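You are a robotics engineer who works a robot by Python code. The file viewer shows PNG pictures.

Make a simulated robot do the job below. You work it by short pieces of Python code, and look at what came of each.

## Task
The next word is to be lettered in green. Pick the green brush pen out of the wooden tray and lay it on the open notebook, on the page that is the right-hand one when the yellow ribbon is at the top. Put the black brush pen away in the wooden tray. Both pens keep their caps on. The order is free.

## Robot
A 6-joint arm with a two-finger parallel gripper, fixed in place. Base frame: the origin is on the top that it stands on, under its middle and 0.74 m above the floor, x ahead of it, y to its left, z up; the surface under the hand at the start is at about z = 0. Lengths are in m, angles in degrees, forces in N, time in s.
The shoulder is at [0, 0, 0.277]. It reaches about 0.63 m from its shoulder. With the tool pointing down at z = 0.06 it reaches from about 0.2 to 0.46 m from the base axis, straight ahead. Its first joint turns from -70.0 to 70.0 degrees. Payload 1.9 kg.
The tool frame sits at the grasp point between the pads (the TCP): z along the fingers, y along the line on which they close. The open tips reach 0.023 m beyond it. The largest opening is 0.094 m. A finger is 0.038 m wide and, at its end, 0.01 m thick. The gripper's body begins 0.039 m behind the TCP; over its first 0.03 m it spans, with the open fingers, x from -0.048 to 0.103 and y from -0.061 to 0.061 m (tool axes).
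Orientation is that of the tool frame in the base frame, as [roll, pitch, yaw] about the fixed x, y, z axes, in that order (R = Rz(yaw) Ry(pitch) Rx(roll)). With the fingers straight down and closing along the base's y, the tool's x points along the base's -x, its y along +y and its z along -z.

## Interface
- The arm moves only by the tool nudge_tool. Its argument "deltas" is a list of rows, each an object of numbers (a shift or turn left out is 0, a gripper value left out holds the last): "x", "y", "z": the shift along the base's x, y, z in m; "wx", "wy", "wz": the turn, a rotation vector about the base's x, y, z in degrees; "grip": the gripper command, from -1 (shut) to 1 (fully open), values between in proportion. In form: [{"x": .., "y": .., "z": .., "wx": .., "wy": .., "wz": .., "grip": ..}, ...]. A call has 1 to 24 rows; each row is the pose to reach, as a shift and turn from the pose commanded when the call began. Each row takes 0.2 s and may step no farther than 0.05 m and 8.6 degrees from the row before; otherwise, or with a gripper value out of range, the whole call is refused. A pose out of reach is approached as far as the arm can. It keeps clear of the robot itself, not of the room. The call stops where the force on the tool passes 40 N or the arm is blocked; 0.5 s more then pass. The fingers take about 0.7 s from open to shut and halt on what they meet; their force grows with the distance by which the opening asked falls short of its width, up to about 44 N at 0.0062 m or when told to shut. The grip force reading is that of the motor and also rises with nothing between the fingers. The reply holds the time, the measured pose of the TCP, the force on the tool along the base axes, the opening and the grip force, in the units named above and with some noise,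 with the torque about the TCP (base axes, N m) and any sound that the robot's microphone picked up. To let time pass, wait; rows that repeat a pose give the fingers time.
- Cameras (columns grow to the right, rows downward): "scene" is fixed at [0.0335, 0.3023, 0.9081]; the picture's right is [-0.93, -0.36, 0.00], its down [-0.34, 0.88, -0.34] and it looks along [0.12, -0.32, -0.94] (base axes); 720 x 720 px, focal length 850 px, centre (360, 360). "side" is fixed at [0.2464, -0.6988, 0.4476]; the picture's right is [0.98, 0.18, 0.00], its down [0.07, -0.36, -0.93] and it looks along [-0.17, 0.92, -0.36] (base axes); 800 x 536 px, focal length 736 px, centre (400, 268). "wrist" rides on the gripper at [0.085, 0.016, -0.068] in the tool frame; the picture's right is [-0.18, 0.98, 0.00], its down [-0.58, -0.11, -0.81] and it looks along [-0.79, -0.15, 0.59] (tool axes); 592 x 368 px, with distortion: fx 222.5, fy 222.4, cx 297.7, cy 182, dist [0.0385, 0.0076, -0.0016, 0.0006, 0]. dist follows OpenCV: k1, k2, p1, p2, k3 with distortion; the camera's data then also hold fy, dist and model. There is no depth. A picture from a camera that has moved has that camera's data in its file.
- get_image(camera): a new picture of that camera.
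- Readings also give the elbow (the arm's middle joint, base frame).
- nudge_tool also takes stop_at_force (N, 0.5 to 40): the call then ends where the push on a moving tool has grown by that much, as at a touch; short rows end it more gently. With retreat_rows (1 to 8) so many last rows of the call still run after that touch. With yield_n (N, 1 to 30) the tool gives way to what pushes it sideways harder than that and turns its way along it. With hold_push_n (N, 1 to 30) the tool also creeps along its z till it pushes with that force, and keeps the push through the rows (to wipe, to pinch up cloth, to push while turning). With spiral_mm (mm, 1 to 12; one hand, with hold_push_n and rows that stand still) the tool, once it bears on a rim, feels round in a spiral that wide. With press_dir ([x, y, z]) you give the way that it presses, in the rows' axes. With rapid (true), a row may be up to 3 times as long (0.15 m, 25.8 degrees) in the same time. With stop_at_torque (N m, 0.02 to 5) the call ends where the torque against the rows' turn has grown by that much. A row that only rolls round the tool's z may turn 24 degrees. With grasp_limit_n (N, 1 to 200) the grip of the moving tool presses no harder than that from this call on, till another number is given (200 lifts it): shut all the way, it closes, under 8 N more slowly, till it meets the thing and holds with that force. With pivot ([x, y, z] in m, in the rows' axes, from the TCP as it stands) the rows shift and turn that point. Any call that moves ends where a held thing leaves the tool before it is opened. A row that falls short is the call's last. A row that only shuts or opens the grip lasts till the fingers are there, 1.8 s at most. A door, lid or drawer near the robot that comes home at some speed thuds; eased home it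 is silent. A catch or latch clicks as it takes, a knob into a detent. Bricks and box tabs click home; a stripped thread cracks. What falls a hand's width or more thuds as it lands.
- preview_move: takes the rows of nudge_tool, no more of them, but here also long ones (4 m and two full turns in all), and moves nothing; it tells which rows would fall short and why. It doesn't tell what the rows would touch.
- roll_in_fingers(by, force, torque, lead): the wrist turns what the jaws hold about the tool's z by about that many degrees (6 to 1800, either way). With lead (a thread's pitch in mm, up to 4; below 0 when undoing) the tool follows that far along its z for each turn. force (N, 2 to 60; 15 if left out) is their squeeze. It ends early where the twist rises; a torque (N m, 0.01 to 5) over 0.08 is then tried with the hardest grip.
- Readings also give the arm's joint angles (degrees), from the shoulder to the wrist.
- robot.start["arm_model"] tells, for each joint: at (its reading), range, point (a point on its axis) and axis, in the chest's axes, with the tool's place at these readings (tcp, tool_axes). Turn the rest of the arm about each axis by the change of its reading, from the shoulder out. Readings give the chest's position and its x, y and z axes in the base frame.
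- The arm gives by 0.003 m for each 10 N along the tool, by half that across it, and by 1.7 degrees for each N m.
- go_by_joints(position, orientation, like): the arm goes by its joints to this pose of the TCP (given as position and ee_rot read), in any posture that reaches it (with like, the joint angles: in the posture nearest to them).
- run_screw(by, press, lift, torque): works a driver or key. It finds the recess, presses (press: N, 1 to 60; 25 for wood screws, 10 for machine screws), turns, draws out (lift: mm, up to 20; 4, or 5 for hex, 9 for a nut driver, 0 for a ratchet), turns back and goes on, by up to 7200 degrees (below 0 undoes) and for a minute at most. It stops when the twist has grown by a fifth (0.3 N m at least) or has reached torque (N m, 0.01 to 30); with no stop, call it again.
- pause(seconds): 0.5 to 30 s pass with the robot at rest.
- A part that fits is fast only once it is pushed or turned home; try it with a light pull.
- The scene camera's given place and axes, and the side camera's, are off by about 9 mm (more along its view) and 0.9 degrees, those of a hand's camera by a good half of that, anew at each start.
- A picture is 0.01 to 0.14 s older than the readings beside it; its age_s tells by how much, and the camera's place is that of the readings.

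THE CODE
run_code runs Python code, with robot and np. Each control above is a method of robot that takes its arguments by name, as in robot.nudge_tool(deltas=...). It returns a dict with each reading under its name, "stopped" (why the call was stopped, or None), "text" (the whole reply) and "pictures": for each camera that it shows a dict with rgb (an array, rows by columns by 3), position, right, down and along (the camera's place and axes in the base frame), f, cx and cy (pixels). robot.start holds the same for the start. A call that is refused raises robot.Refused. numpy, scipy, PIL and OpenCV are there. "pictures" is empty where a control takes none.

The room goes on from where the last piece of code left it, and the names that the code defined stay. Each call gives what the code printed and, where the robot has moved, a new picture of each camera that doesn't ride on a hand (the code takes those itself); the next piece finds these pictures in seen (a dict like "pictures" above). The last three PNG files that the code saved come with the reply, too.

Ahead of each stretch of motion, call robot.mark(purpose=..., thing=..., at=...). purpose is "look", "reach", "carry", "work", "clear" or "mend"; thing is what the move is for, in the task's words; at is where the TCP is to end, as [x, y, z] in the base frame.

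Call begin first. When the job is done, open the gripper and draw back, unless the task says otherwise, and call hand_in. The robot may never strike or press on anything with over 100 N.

Request:
begin()

```text
The code runs in /workdir/runs/start0.
time_s: 0.0
position: [0.3492, -0.0025, 0.2359]
ee_rot: [179.9, 0.2, 180.0]
force: [-0.9, 0.4, 0.6]
moment: [-0.03, -0.02, -0.02]
finger_gap: 0.0944
grip_force: 0.0
joint angles: [0.4, 32.7, 0.0, 86.3, -19.7, 71.5, -20.3]
elbow: [0.1612, -0.0013, 0.4813]
chest position: [0.0009, 0.0005, 0.2767]
chest axes: [[1.0, 0.0004, 0.0], [-0.0004, 1.0, 0.0], [0.0, 0.0, 1.0]]
at 0 s; pictures: scene, side
```

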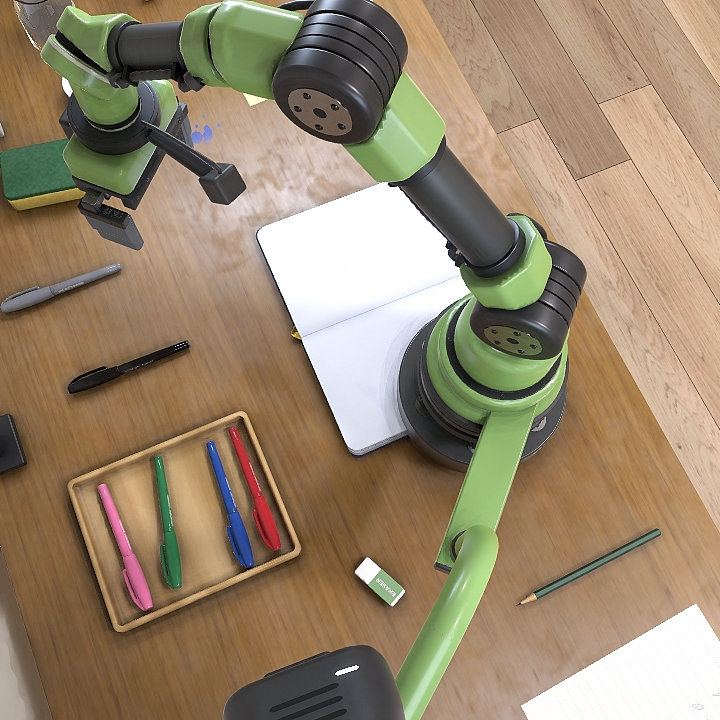

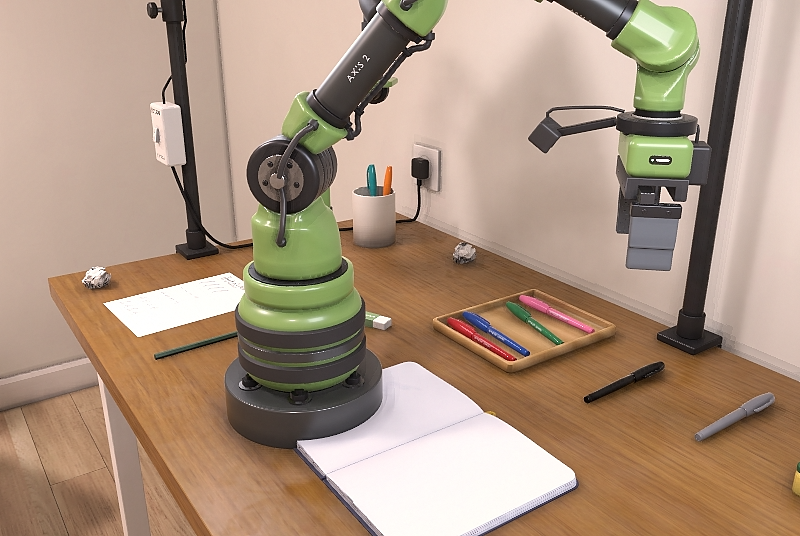

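```python
from PIL import Image
import cv2
print(robot.start.keys())
for k,v in robot.start.items():
    if k!='pictures': print(k, v)
P=robot.start['pictures']
for c in P:
    print(c,{k:v for k,v in P[c].items() if k!='rgb'})
w=robot.get_image(camera='wrist')
print(w.keys())
print({k:(v if k!='pictures' else None) for k,v in w.items()})
```

```text
dict_keys(['stopped', 'text', 'time_s', 'position', 'ee_rot', 'force', 'moment', 'finger_gap', 'grip_force', 'joint angles', 'elbow', 'chest position', 'chest axes', 'pictures', 'arm_model'])
stopped None
text time_s: 0.0
position: [0.3492, -0.0025, 0.2359]
ee_rot: [179.9, 0.2, 180.0]
force: [-0.9, 0.4, 0.6]
moment: [-0.03, -0.02, -0.02]
finger_gap: 0.0944
grip_force: 0.0
joint angles: [0.4, 32.7, 0.0, 86.3, -19.7, 71.5, -20.3]
elbow: [0.1612, -0.0013, 0.4813]
chest position: [0.0009, 0.0005, 0.2767]
chest axes: [[1.0, 0.0004, 0.0], [-0.0004, 1.0, 0.0], [0.0, 0.0, 1.0]]
time_s 0.0
position [0.3492, -0.0025, 0.2359]
ee_rot [179.9, 0.2, 180.0]
force [-0.9, 0.4, 0.6]
moment [-0.03, -0.02, -0.02]
finger_gap 0.0944
grip_force 0.0
joint angles [0.4, 32.7, 0.0, 86.3, -19.7, 71.5, -20.3]
elbow [0.1612, -0.0013, 0.4813]
chest position [0.0009, 0.0005, 0.2767]
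chest axes [[1.0, 0.0004, 0.0], [-0.0004, 1.0, 0.0], [0.0, 0.0, 1.0]]
arm_model {'at': [0.41, 32.71, 0.0, 86.31, -19.74, 71.54, -20.28], 'range': [[-68.0, 68.0], [-84.0, 118.0], [0.0, 0.0], [2.0, 147.0], [-164.0, 164.0], [-164.0, 164.0], [-172.0, 172.0]], 'point': [[0.0, 0.0, -0.107], [0.0, 0.0, 0.0], [0.0418, -0.0003, 0.065], [0.1597, -0.0011, 0.2036], [0.2281, -0.0016, 0.1935], [0.3485, -0.0025, 0.1267], [0.3487, -0.0024, 0.0667]], 'axis': [[0.0, 0.0, -1.0], [0.0072, 1.0, 0.0], [0.0, 0.0, 0.0], [0.0072, 1.0, 0.0], [0.8744, -0.0063, -0.4852], [0.3013, 0.8129, -0.4985], [0.0029, 0.0011, -1.0]], 'slides': [False, False, False, False, False, False, False], 'tcp': [0.349, -0.0023, -0.0403], 'tool_axes': [[-1.0, -0.0003, -0.0029], [-0.0003, 1.0, 0.0011], [0.0029, 0.0011, -1.0]]}
scene {'position': array([0.0335, 0.3023, 0.9081]), 'right': array([-0.9323, -0.3617,  0.    ]), 'down': array([-0.3397,  0.8757, -0.3432]), 'along': array([ 0.1241, -0.3199, -0.9393]), 'f': 849.5, 'cx': 360.0, 'cy': 360.0, 'age_s': 0.094}
wrist {'position': array([0.2631, 0.0135, 0.305 ]), 'right': array([0.184 , 0.9829, 0.0029]), 'down': array([ 0.579 , -0.1107,  0.8077]), 'along': array([ 0.7943, -0.1471, -0.5895]), 'f': 222.5, 'cx': 297.7, 'cy': 182.0, 'fy': 222.4, 'dist': array([ 0.0385,  0.0076, -0.0016,  0.0006,  0.    ]), 'model': 'radial', 'age_s': 0.045}
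side {'position': array([ 0.2464, -0.6988,  0.4476]), 'right': array([0.9834, 0.1815, 0.    ]), 'down': array([ 0.0661, -0.3582, -0.9313]), 'along': array([-0.169 ,  0.9159, -0.3642]), 'f': 736.3, 'cx': 400.0, 'cy': 268.0, 'age_s': 0.099}
dict_keys(['stopped', 'text', 'taken', 'pictures'])
{'stopped': None, 'text': 'taken', 'taken': '', 'pictures': None}
at 0 s; pictures: none, as the robot has not moved
```

```python
def crop(rgb,box,s,name):
    im=Image.fromarray(rgb).crop(box)
    im=im.resize((int(im.width*s),int(im.height*s)),Image.LANCZOS)
    im.save(name)
crop(P['scene']['rgb'],(0,230,340,650),3,'a.png')
crop(P['side']['rgb'],(410,260,800,470),3.5,'b.png')
crop(w['pictures']['wrist']['rgb'],(0,0,592,368),2,'c.png')
```

```text
at 0 s; pictures: a.png, b.png, c.png
```

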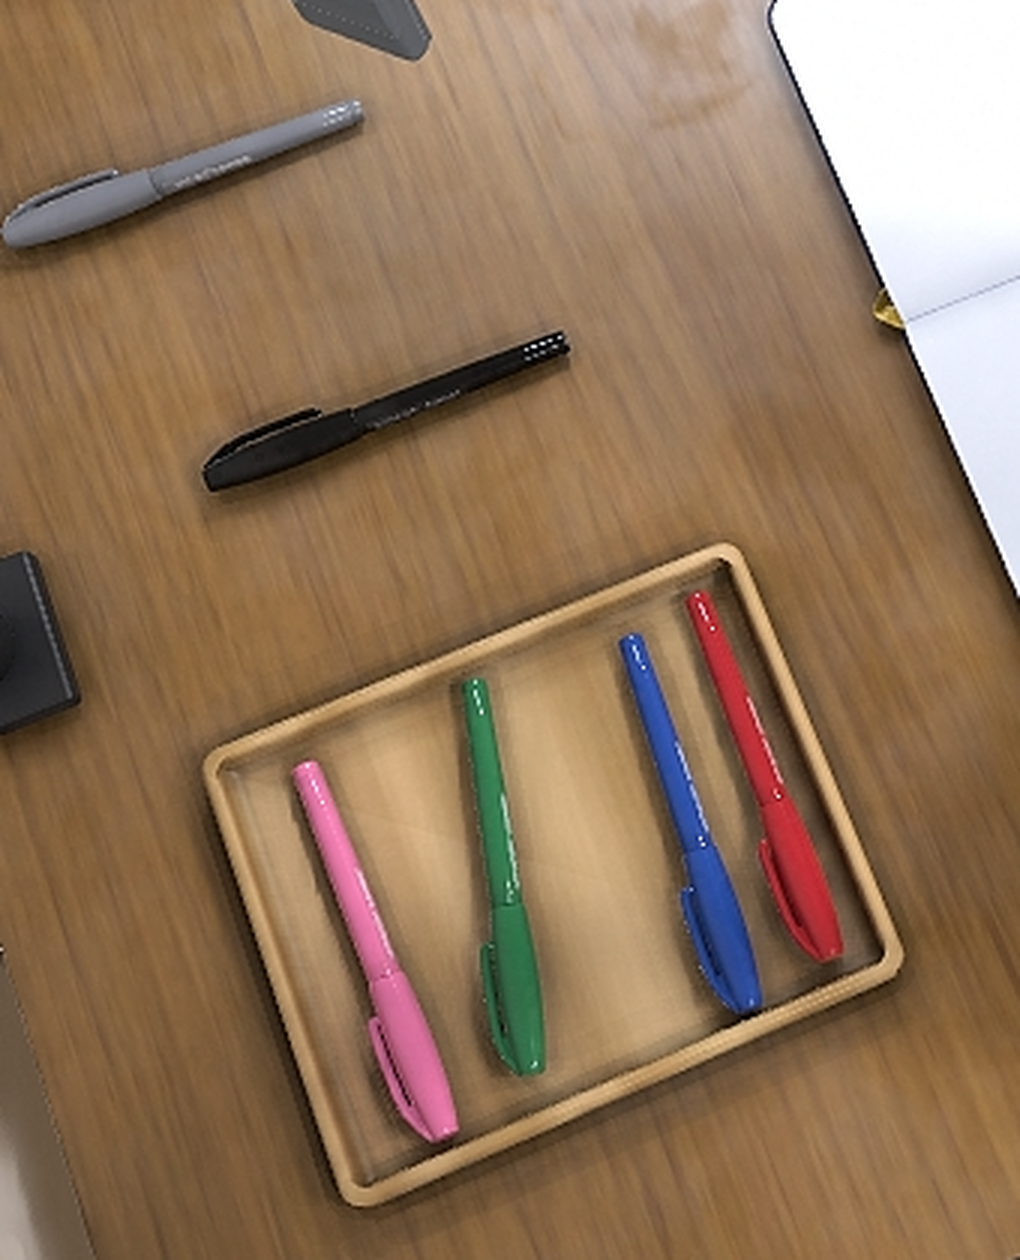

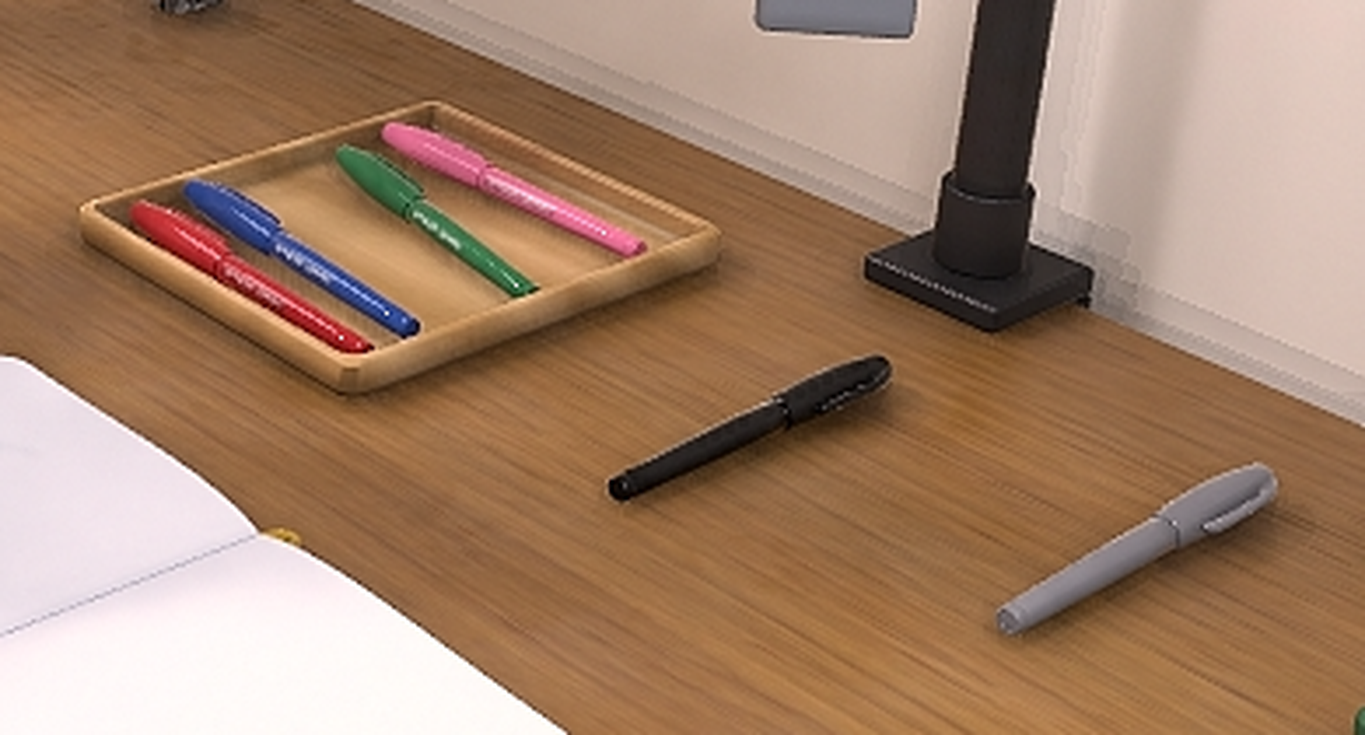

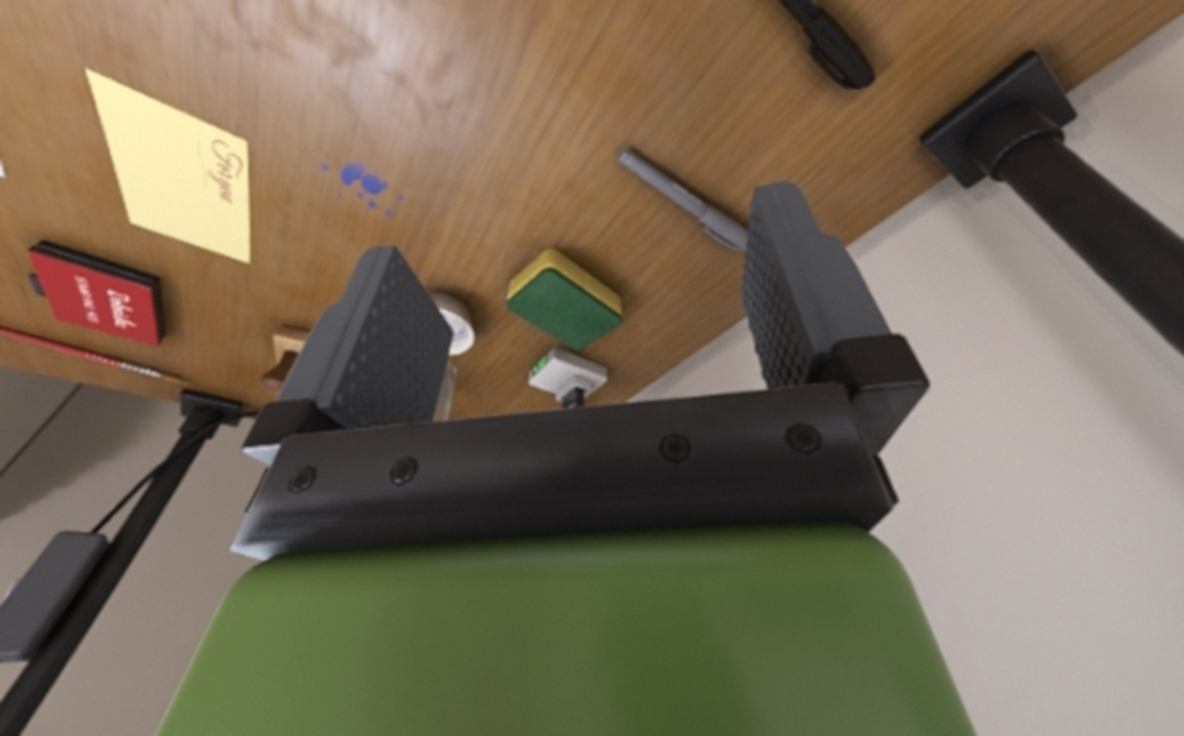

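```python
def ray(cam,u,v):
    if 'dist' in cam:
        K=np.array([[cam['f'],0,cam['cx']],[0,cam['fy'],cam['cy']],[0,0,1]])
        p=cv2.undistortPoints(np.array([[[u,v]]],float),K,np.array(cam['dist'],float))[0,0]
        a,b=p
    else:
        a=(u-cam['cx'])/cam['f']; b=(v-cam['cy'])/cam['f']
    d=np.array(cam['along'])+a*np.array(cam['right'])+b*np.array(cam['down'])
    return np.array(cam['position'],float),d/np.linalg.norm(d)
def onz(cam,u,v,z):
    o,d=ray(cam,u,v); return o+d*(z-o[2])/d[2]
def tri(*obs):
    A=np.zeros((3,3));b=np.zeros(3);R=[]
    for cam,u,v in obs:
        o,d=ray(cam,u,v);M=np.eye(3)-np.outer(d,d);A+=M;b+=M@o;R.append((o,M))
    p=np.linalg.solve(A,b)
    return p,[float(np.linalg.norm(M@(p-o))) for o,M in R]
def proj(cam,p):
    q=np.array(p)-cam['position']
    x,y,z=q@cam['right'],q@cam['down'],q@cam['along']
    if 'dist' in cam:
        K=np.array([[cam['f'],0,cam['cx']],[0,cam['fy'],cam['cy']],[0,0,1]])
        r,_=cv2.projectPoints(np.array([[x,y,z]],float),np.zeros(3),np.zeros(3),K,np.array(cam['dist'],float))
        return r[0,0]
    return np.array([cam['cx']+cam['f']*x/z,cam['cy']+cam['f']*y/z])
np.set_printoptions(precision=4,suppress=True)
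sc,sd=P['scene'],P['side']
W0=w['pictures']['wrist']
A=lambda u,v:(u/3,230+v/3)
B=lambda u,v:(410+u/3.5,260+v/3.5)
pts={'blk_tail':(A(567,342),B(618,489)),'blk_cap':(A(207,479),B(888,364)),'blk_joint':(A(360,421),B(785,411)),
'gry_tail':(A(363,111),B(1008,622)),'gry_cap':(A(3,236),B(1274,476)),
'grn_tail':(A(473,680),B(530,293)),'grn_cap':(A(528,1073),B(340,152)),'grn_joint':(A(509,905),B(413,206)),
'pink_tail':(A(304,763),B(643,248)),'pink_cap':(A(443,1138),B(386,130)),
'blue_tail':(A(630,635),B(414,327)),'blue_cap':(A(747,1012),B(188,189)),
'trayA':(A(730,550),B(348,368)),'trayB':(A(210,762),B(715,227)),'trayC':(A(355,1198),B(433,103)),'trayD':(A(897,966),B(85,208)),
'spine_top':(A(905,321),B(260,534))}
for k,(a,b) in pts.items():
    p,e=tri((sc,*a),(sd,*b))
    print(k,p,np.round(e,4),'scene z=.006',onz(sc,*a,.006),'side',onz(sd,*b,.006))
print(onz(W0,868/2,80/2,.006),onz(W0,624/2,156/2,.006))
crop(P['scene']['rgb'],(230,160,530,480),3.5,'a.png')
crop(P['side']['rgb'],(270,340,610,536),4,'b.png')
```

```text
blk_tail [0.3311 0.0483 0.0089] [0.0086 0.0086] scene z=.006 [0.3412 0.0474 0.006 ] side [0.3229 0.0481 0.006 ]
blk_cap [0.4291 0.147  0.0122] [0.0099 0.0099] scene z=.006 [0.4428 0.1454 0.006 ] side [0.4208 0.1507 0.006 ]
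blk_joint [0.3886 0.1058 0.0115] [0.0085 0.0085] scene z=.006 [0.4    0.1043 0.006 ] side [0.3815 0.1099 0.006 ]
gry_tail [ 0.4423 -0.0085  0.0117] [0.0111 0.0111] scene z=.006 [ 0.4573 -0.0118  0.006 ] side [ 0.4327 -0.007   0.006 ]
gry_cap [0.5427 0.0903 0.0149] [0.0126 0.0126] scene z=.006 [0.5625 0.0863 0.006 ] side [0.5335 0.0951 0.006 ]
grn_tail [0.306  0.1789 0.0112] [0.009 0.009] scene z=.006 [0.317  0.1786 0.006 ] side [0.2977 0.1834 0.006 ]
grn_cap [0.2298 0.2954 0.0103] [0.0081 0.0081] scene z=.006 [0.2391 0.2963 0.006 ] side [0.2219 0.3    0.006 ]
grn_joint [0.2606 0.2465 0.0109] [0.0078 0.0078] scene z=.006 [0.2699 0.2469 0.006 ] side [0.2531 0.2521 0.006 ]
pink_tail [0.3493 0.2279 0.0101] [0.0088 0.0088] scene z=.006 [0.3601 0.2279 0.006 ] side [0.3413 0.2298 0.006 ]
pink_cap [0.2478 0.3252 0.009 ] [0.008 0.008] scene z=.006 [0.2568 0.3262 0.006 ] side [0.2401 0.3267 0.006 ]
blue_tail [0.2625 0.1432 0.0108] [0.0071 0.0071] scene z=.006 [0.2711 0.1429 0.006 ] side [0.2558 0.1484 0.006 ]
blue_cap [0.17   0.2495 0.0086] [0.0068 0.0068] scene z=.006 [0.1772 0.2504 0.006 ] side [0.163  0.2518 0.006 ]
trayA [0.2408 0.1015 0.0143] [0.0072 0.0072] scene z=.006 [0.2502 0.1002 0.006 ] side [0.2336 0.1132 0.006 ]
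trayB [0.3773 0.2402 0.0161] [0.0096 0.0096] scene z=.006 [0.3916 0.2398 0.006 ] side [0.3702 0.2541 0.006 ]
trayC [0.2666 0.3533 0.0112] [0.0076 0.0076] scene z=.006 [0.2759 0.3545 0.006 ] side [0.2594 0.3603 0.006 ]
trayD [0.13   0.2169 0.0113] [0.0043 0.0043] scene z=.006 [0.1349 0.2171 0.006 ] side [0.1244 0.2264 0.006 ]
spine_top [ 0.2176 -0.0056  0.0114] [0.0061 0.0061] scene z=.006 [ 0.2249 -0.0069  0.006 ] side [0.2113 0.0005 0.006 ]
[0.4137 0.152  0.006 ] [0.4302 0.0031 0.006 ]
at 0 s; pictures: a.png, b.png
```

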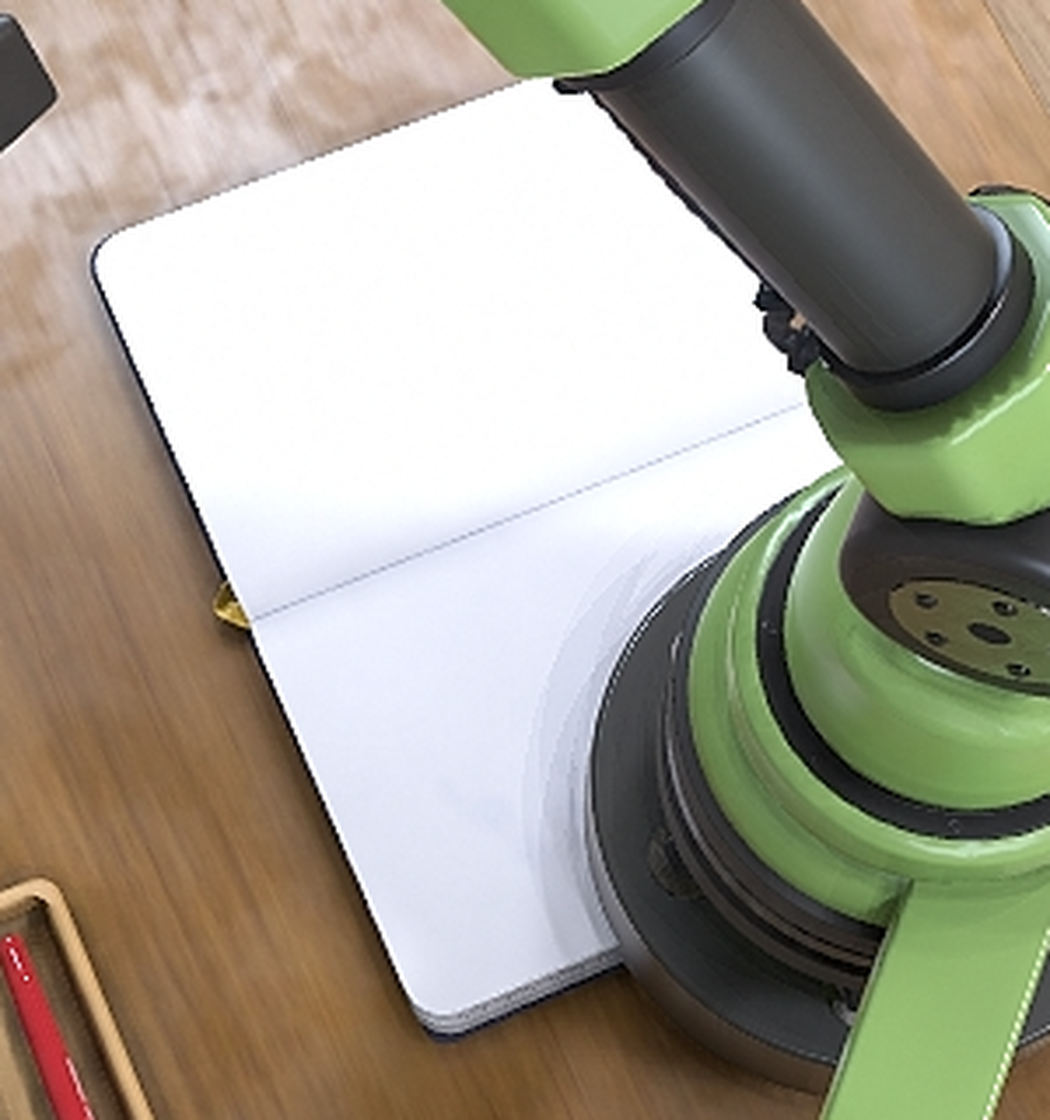

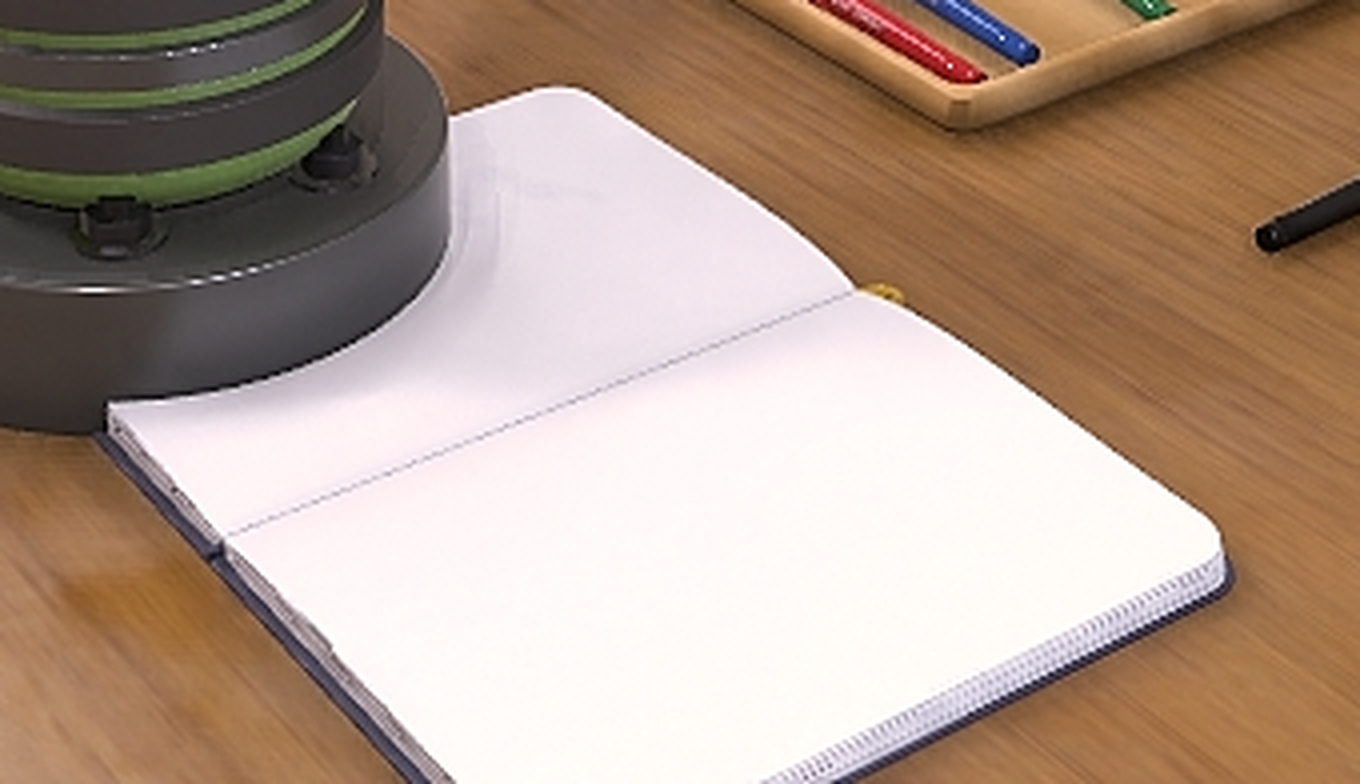

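```python
C=lambda u,v:(230+u/3.5,160+v/3.5)
D=lambda u,v:(270+u/4,340+v/4)
for k,(a,b) in {'TR':(C(84,243),D(1236,535)),'TL':(C(420,1025),D(563,78)),'spine_top':(C(252,620),D(855,290))}.items():
    p,e=tri((sc,*a),(sd,*b)); print(k,p,e,onz(sc,*a,.01),onz(sd,*b,.01))
print('spine bottom',onz(sd,*D(226,537),.008))
from PIL import ImageDraw
def overlay(cam,box,s,name,pts3=[],lines=[]):
    im=Image.fromarray(cam['rgb']).crop(box)
    im=im.resize((int(im.width*s),int(im.height*s)),Image.LANCZOS)
    d=ImageDraw.Draw(im)
    f=lambda p:tuple((proj(cam,p)-np.array(box[:2]))*s)
    for p in pts3:
        u,v=f(p); d.ellipse((u-3,v-3,u+3,v+3),outline=(255,0,0))
    for L in lines:
        d.line([f(p) for p in L],fill=(0,255,255),width=1)
    im.save(name)
tcp=np.array(robot.start['position'])
fp=[tcp+np.array([a*0.019,b*y,-0.023]) for a in(-1,1) for b in(-1,1) for y in(0.047,0.057)]
circ=lambda r,z:[np.array([r*np.cos(t),r*np.sin(t),z]) for t in np.linspace(0,2*np.pi,60)]
overlay(sd,(520,90,760,290),5,'a.png',fp)
overlay(sc,(20,60,260,270),5,'b.png',fp)
overlay(sc,(380,200,620,490),4,'c.png',[[0,0,0.277],[0,0.06,0.277]],[circ(0.09,0),circ(0.09,0.04)])
```

```text
TR [ 0.3163 -0.107   0.0211] [0.009502771322177452, 0.009502771322177457] [ 0.33   -0.1124  0.01  ] [ 0.3084 -0.0962  0.01  ]
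TL [0.1182 0.0992 0.0103] [0.005411949513650103, 0.005411949513650054] [0.1236 0.1001 0.01  ] [0.1129 0.0981 0.01  ]
spine_top [ 0.2171 -0.0056  0.0114] [0.006154283528542349, 0.006154283528542395] [ 0.2236 -0.0055  0.01  ] [ 0.2111 -0.0058  0.01  ]
spine bottom [ 0.0715 -0.138   0.008 ]
at 0 s; pictures: a.png, b.png, c.png
```

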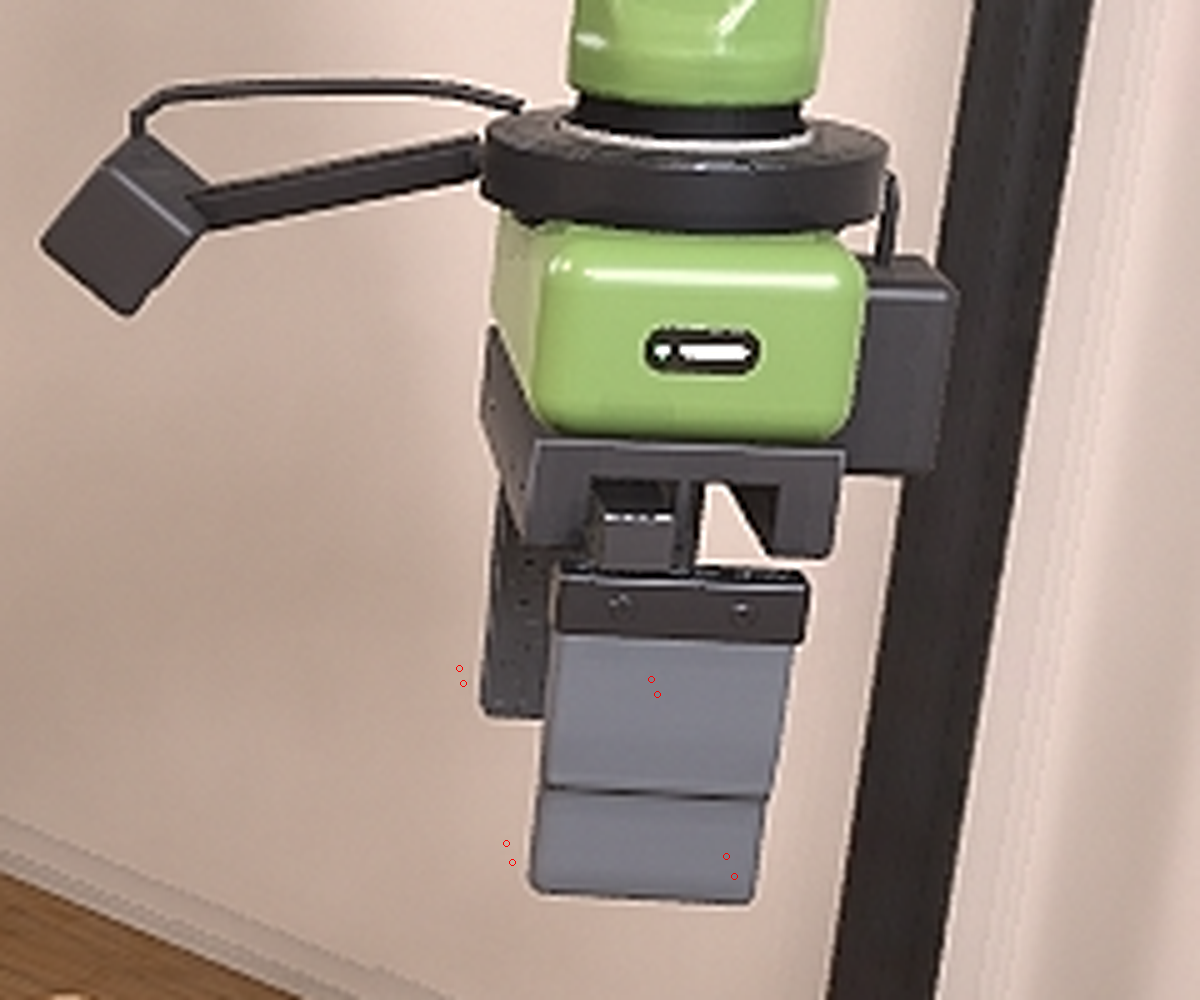

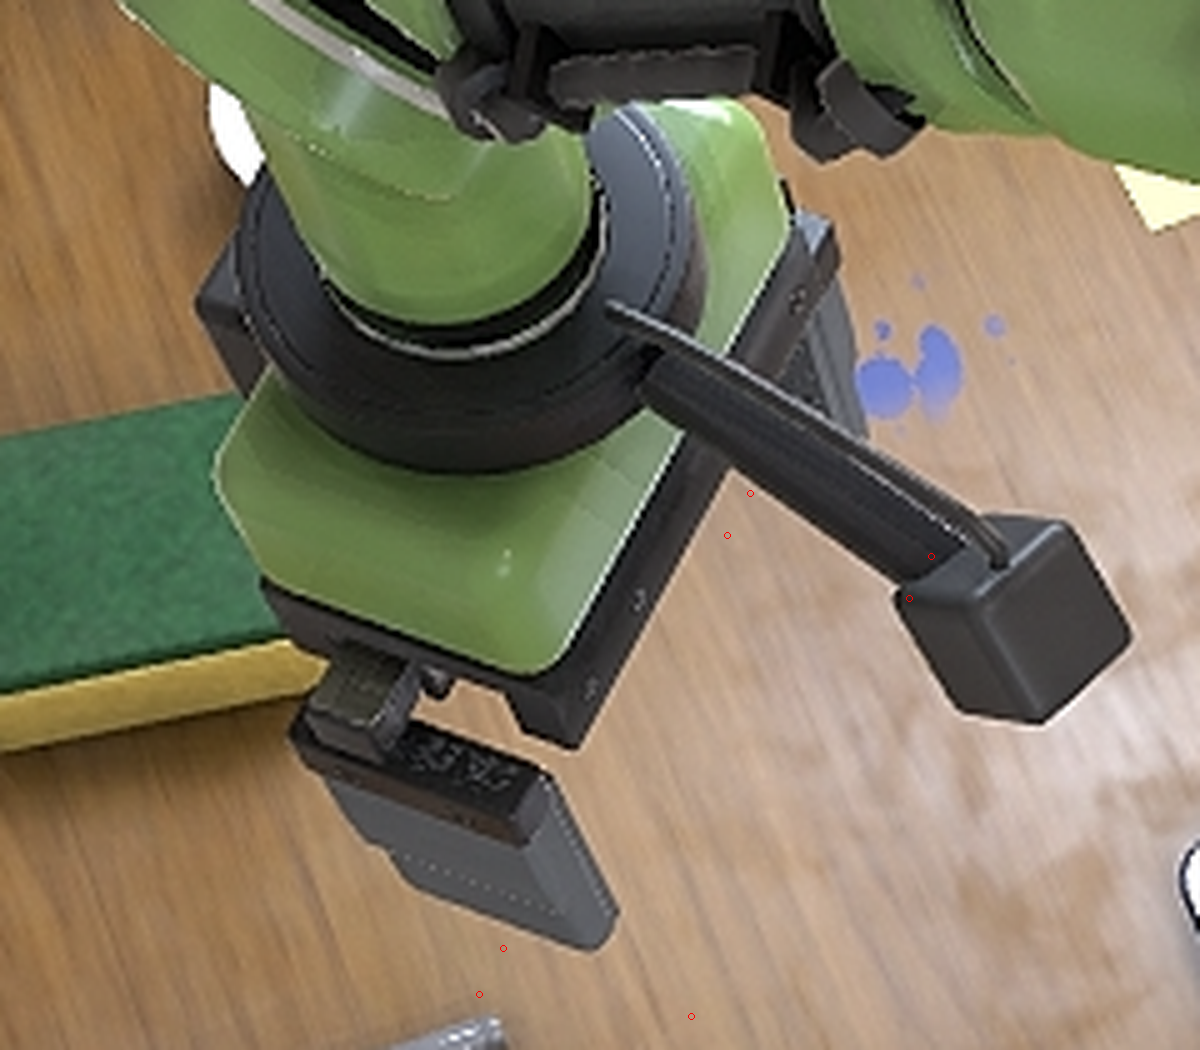

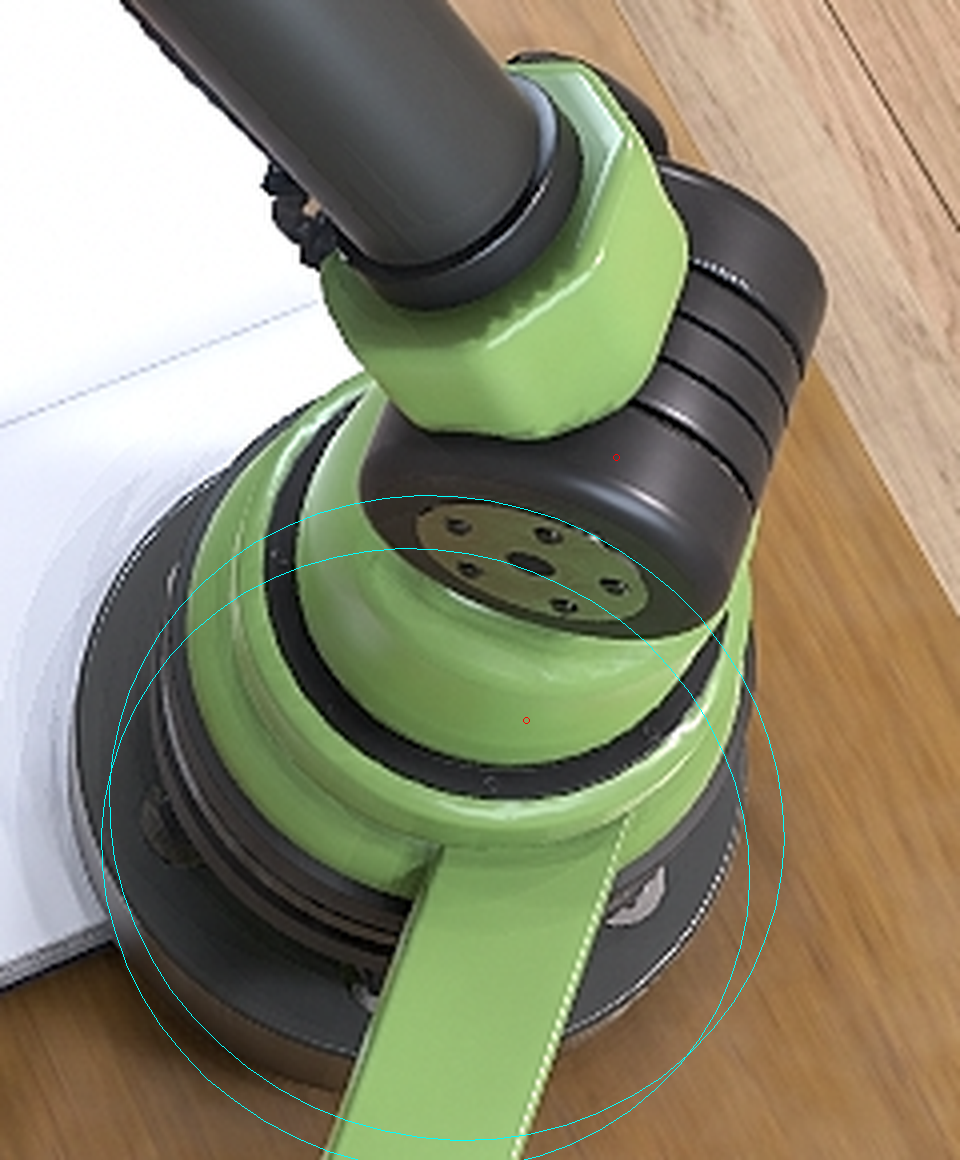

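```python
crop(sd['rgb'],(200,100,420,460),3.5,'a.png')
crop(sc['rgb'],(250,0,450,200),5,'b.png')
crop(sd['rgb'],(300,0,480,180),5,'c.png')
```

```text
at 0 s; pictures: a.png, b.png, c.png
```

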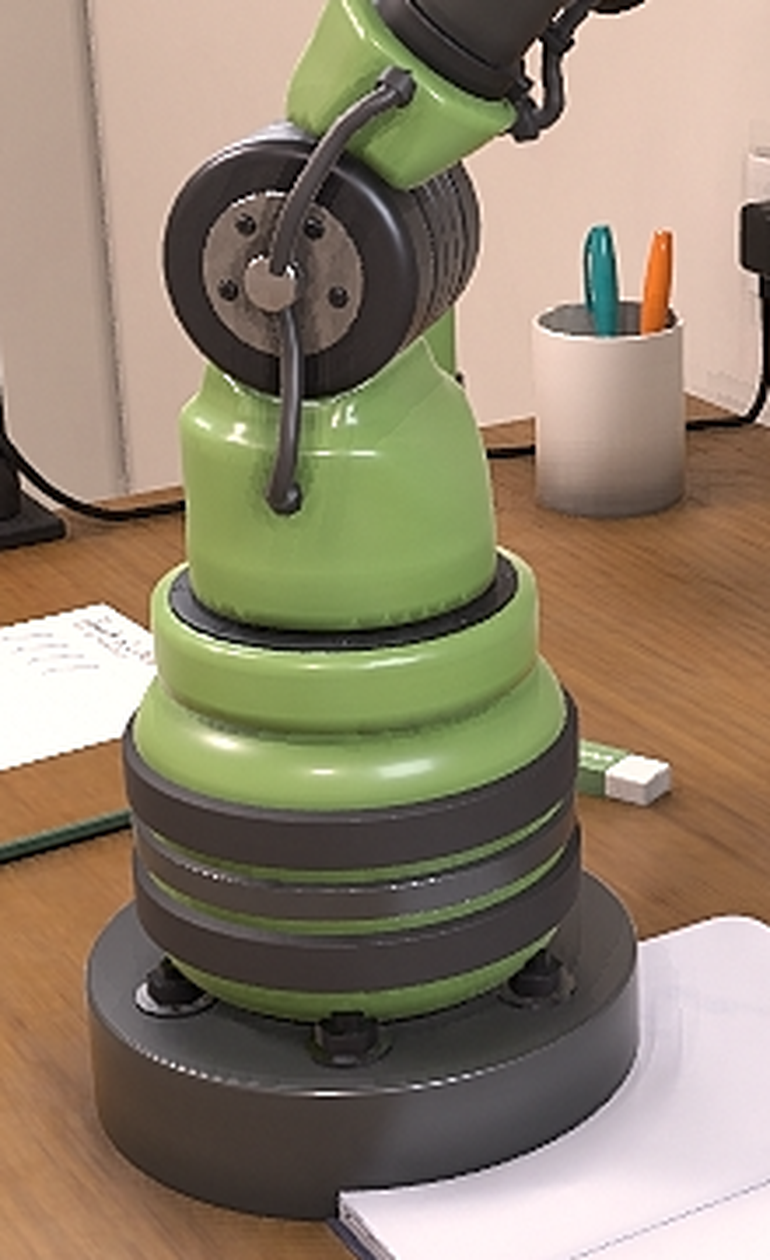

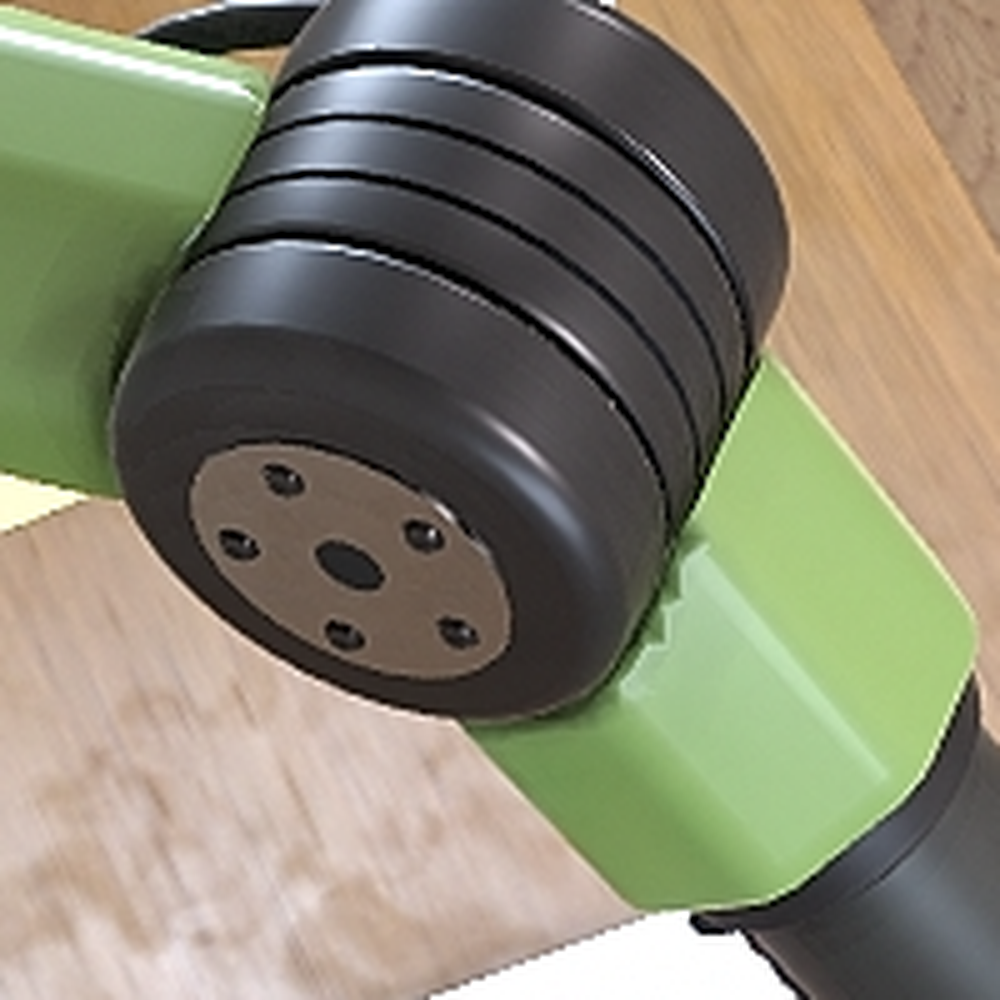

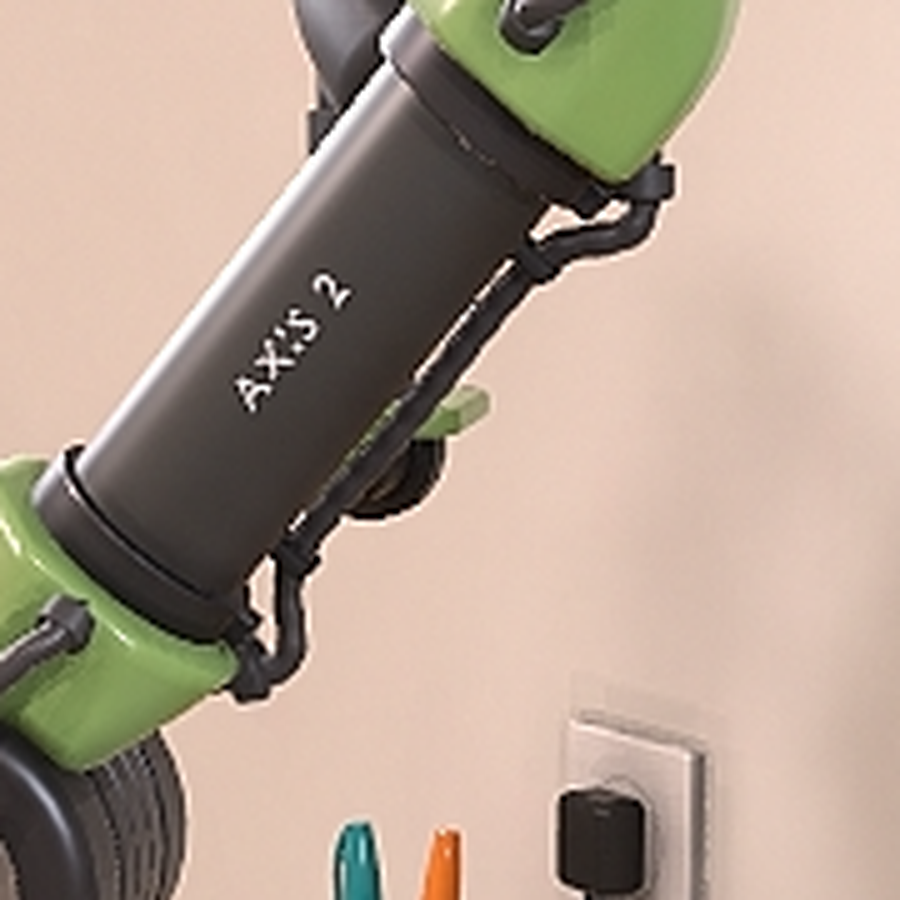

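```python
crop(W0['rgb'],(0,0,300,230),4,'a.png')
crop(W0['rgb'],(280,0,592,230),4,'b.png')
crop(sc['rgb'],(0,0,300,330),3.5,'c.png')
```

```text
at 0 s; pictures: a.png, b.png, c.png
```

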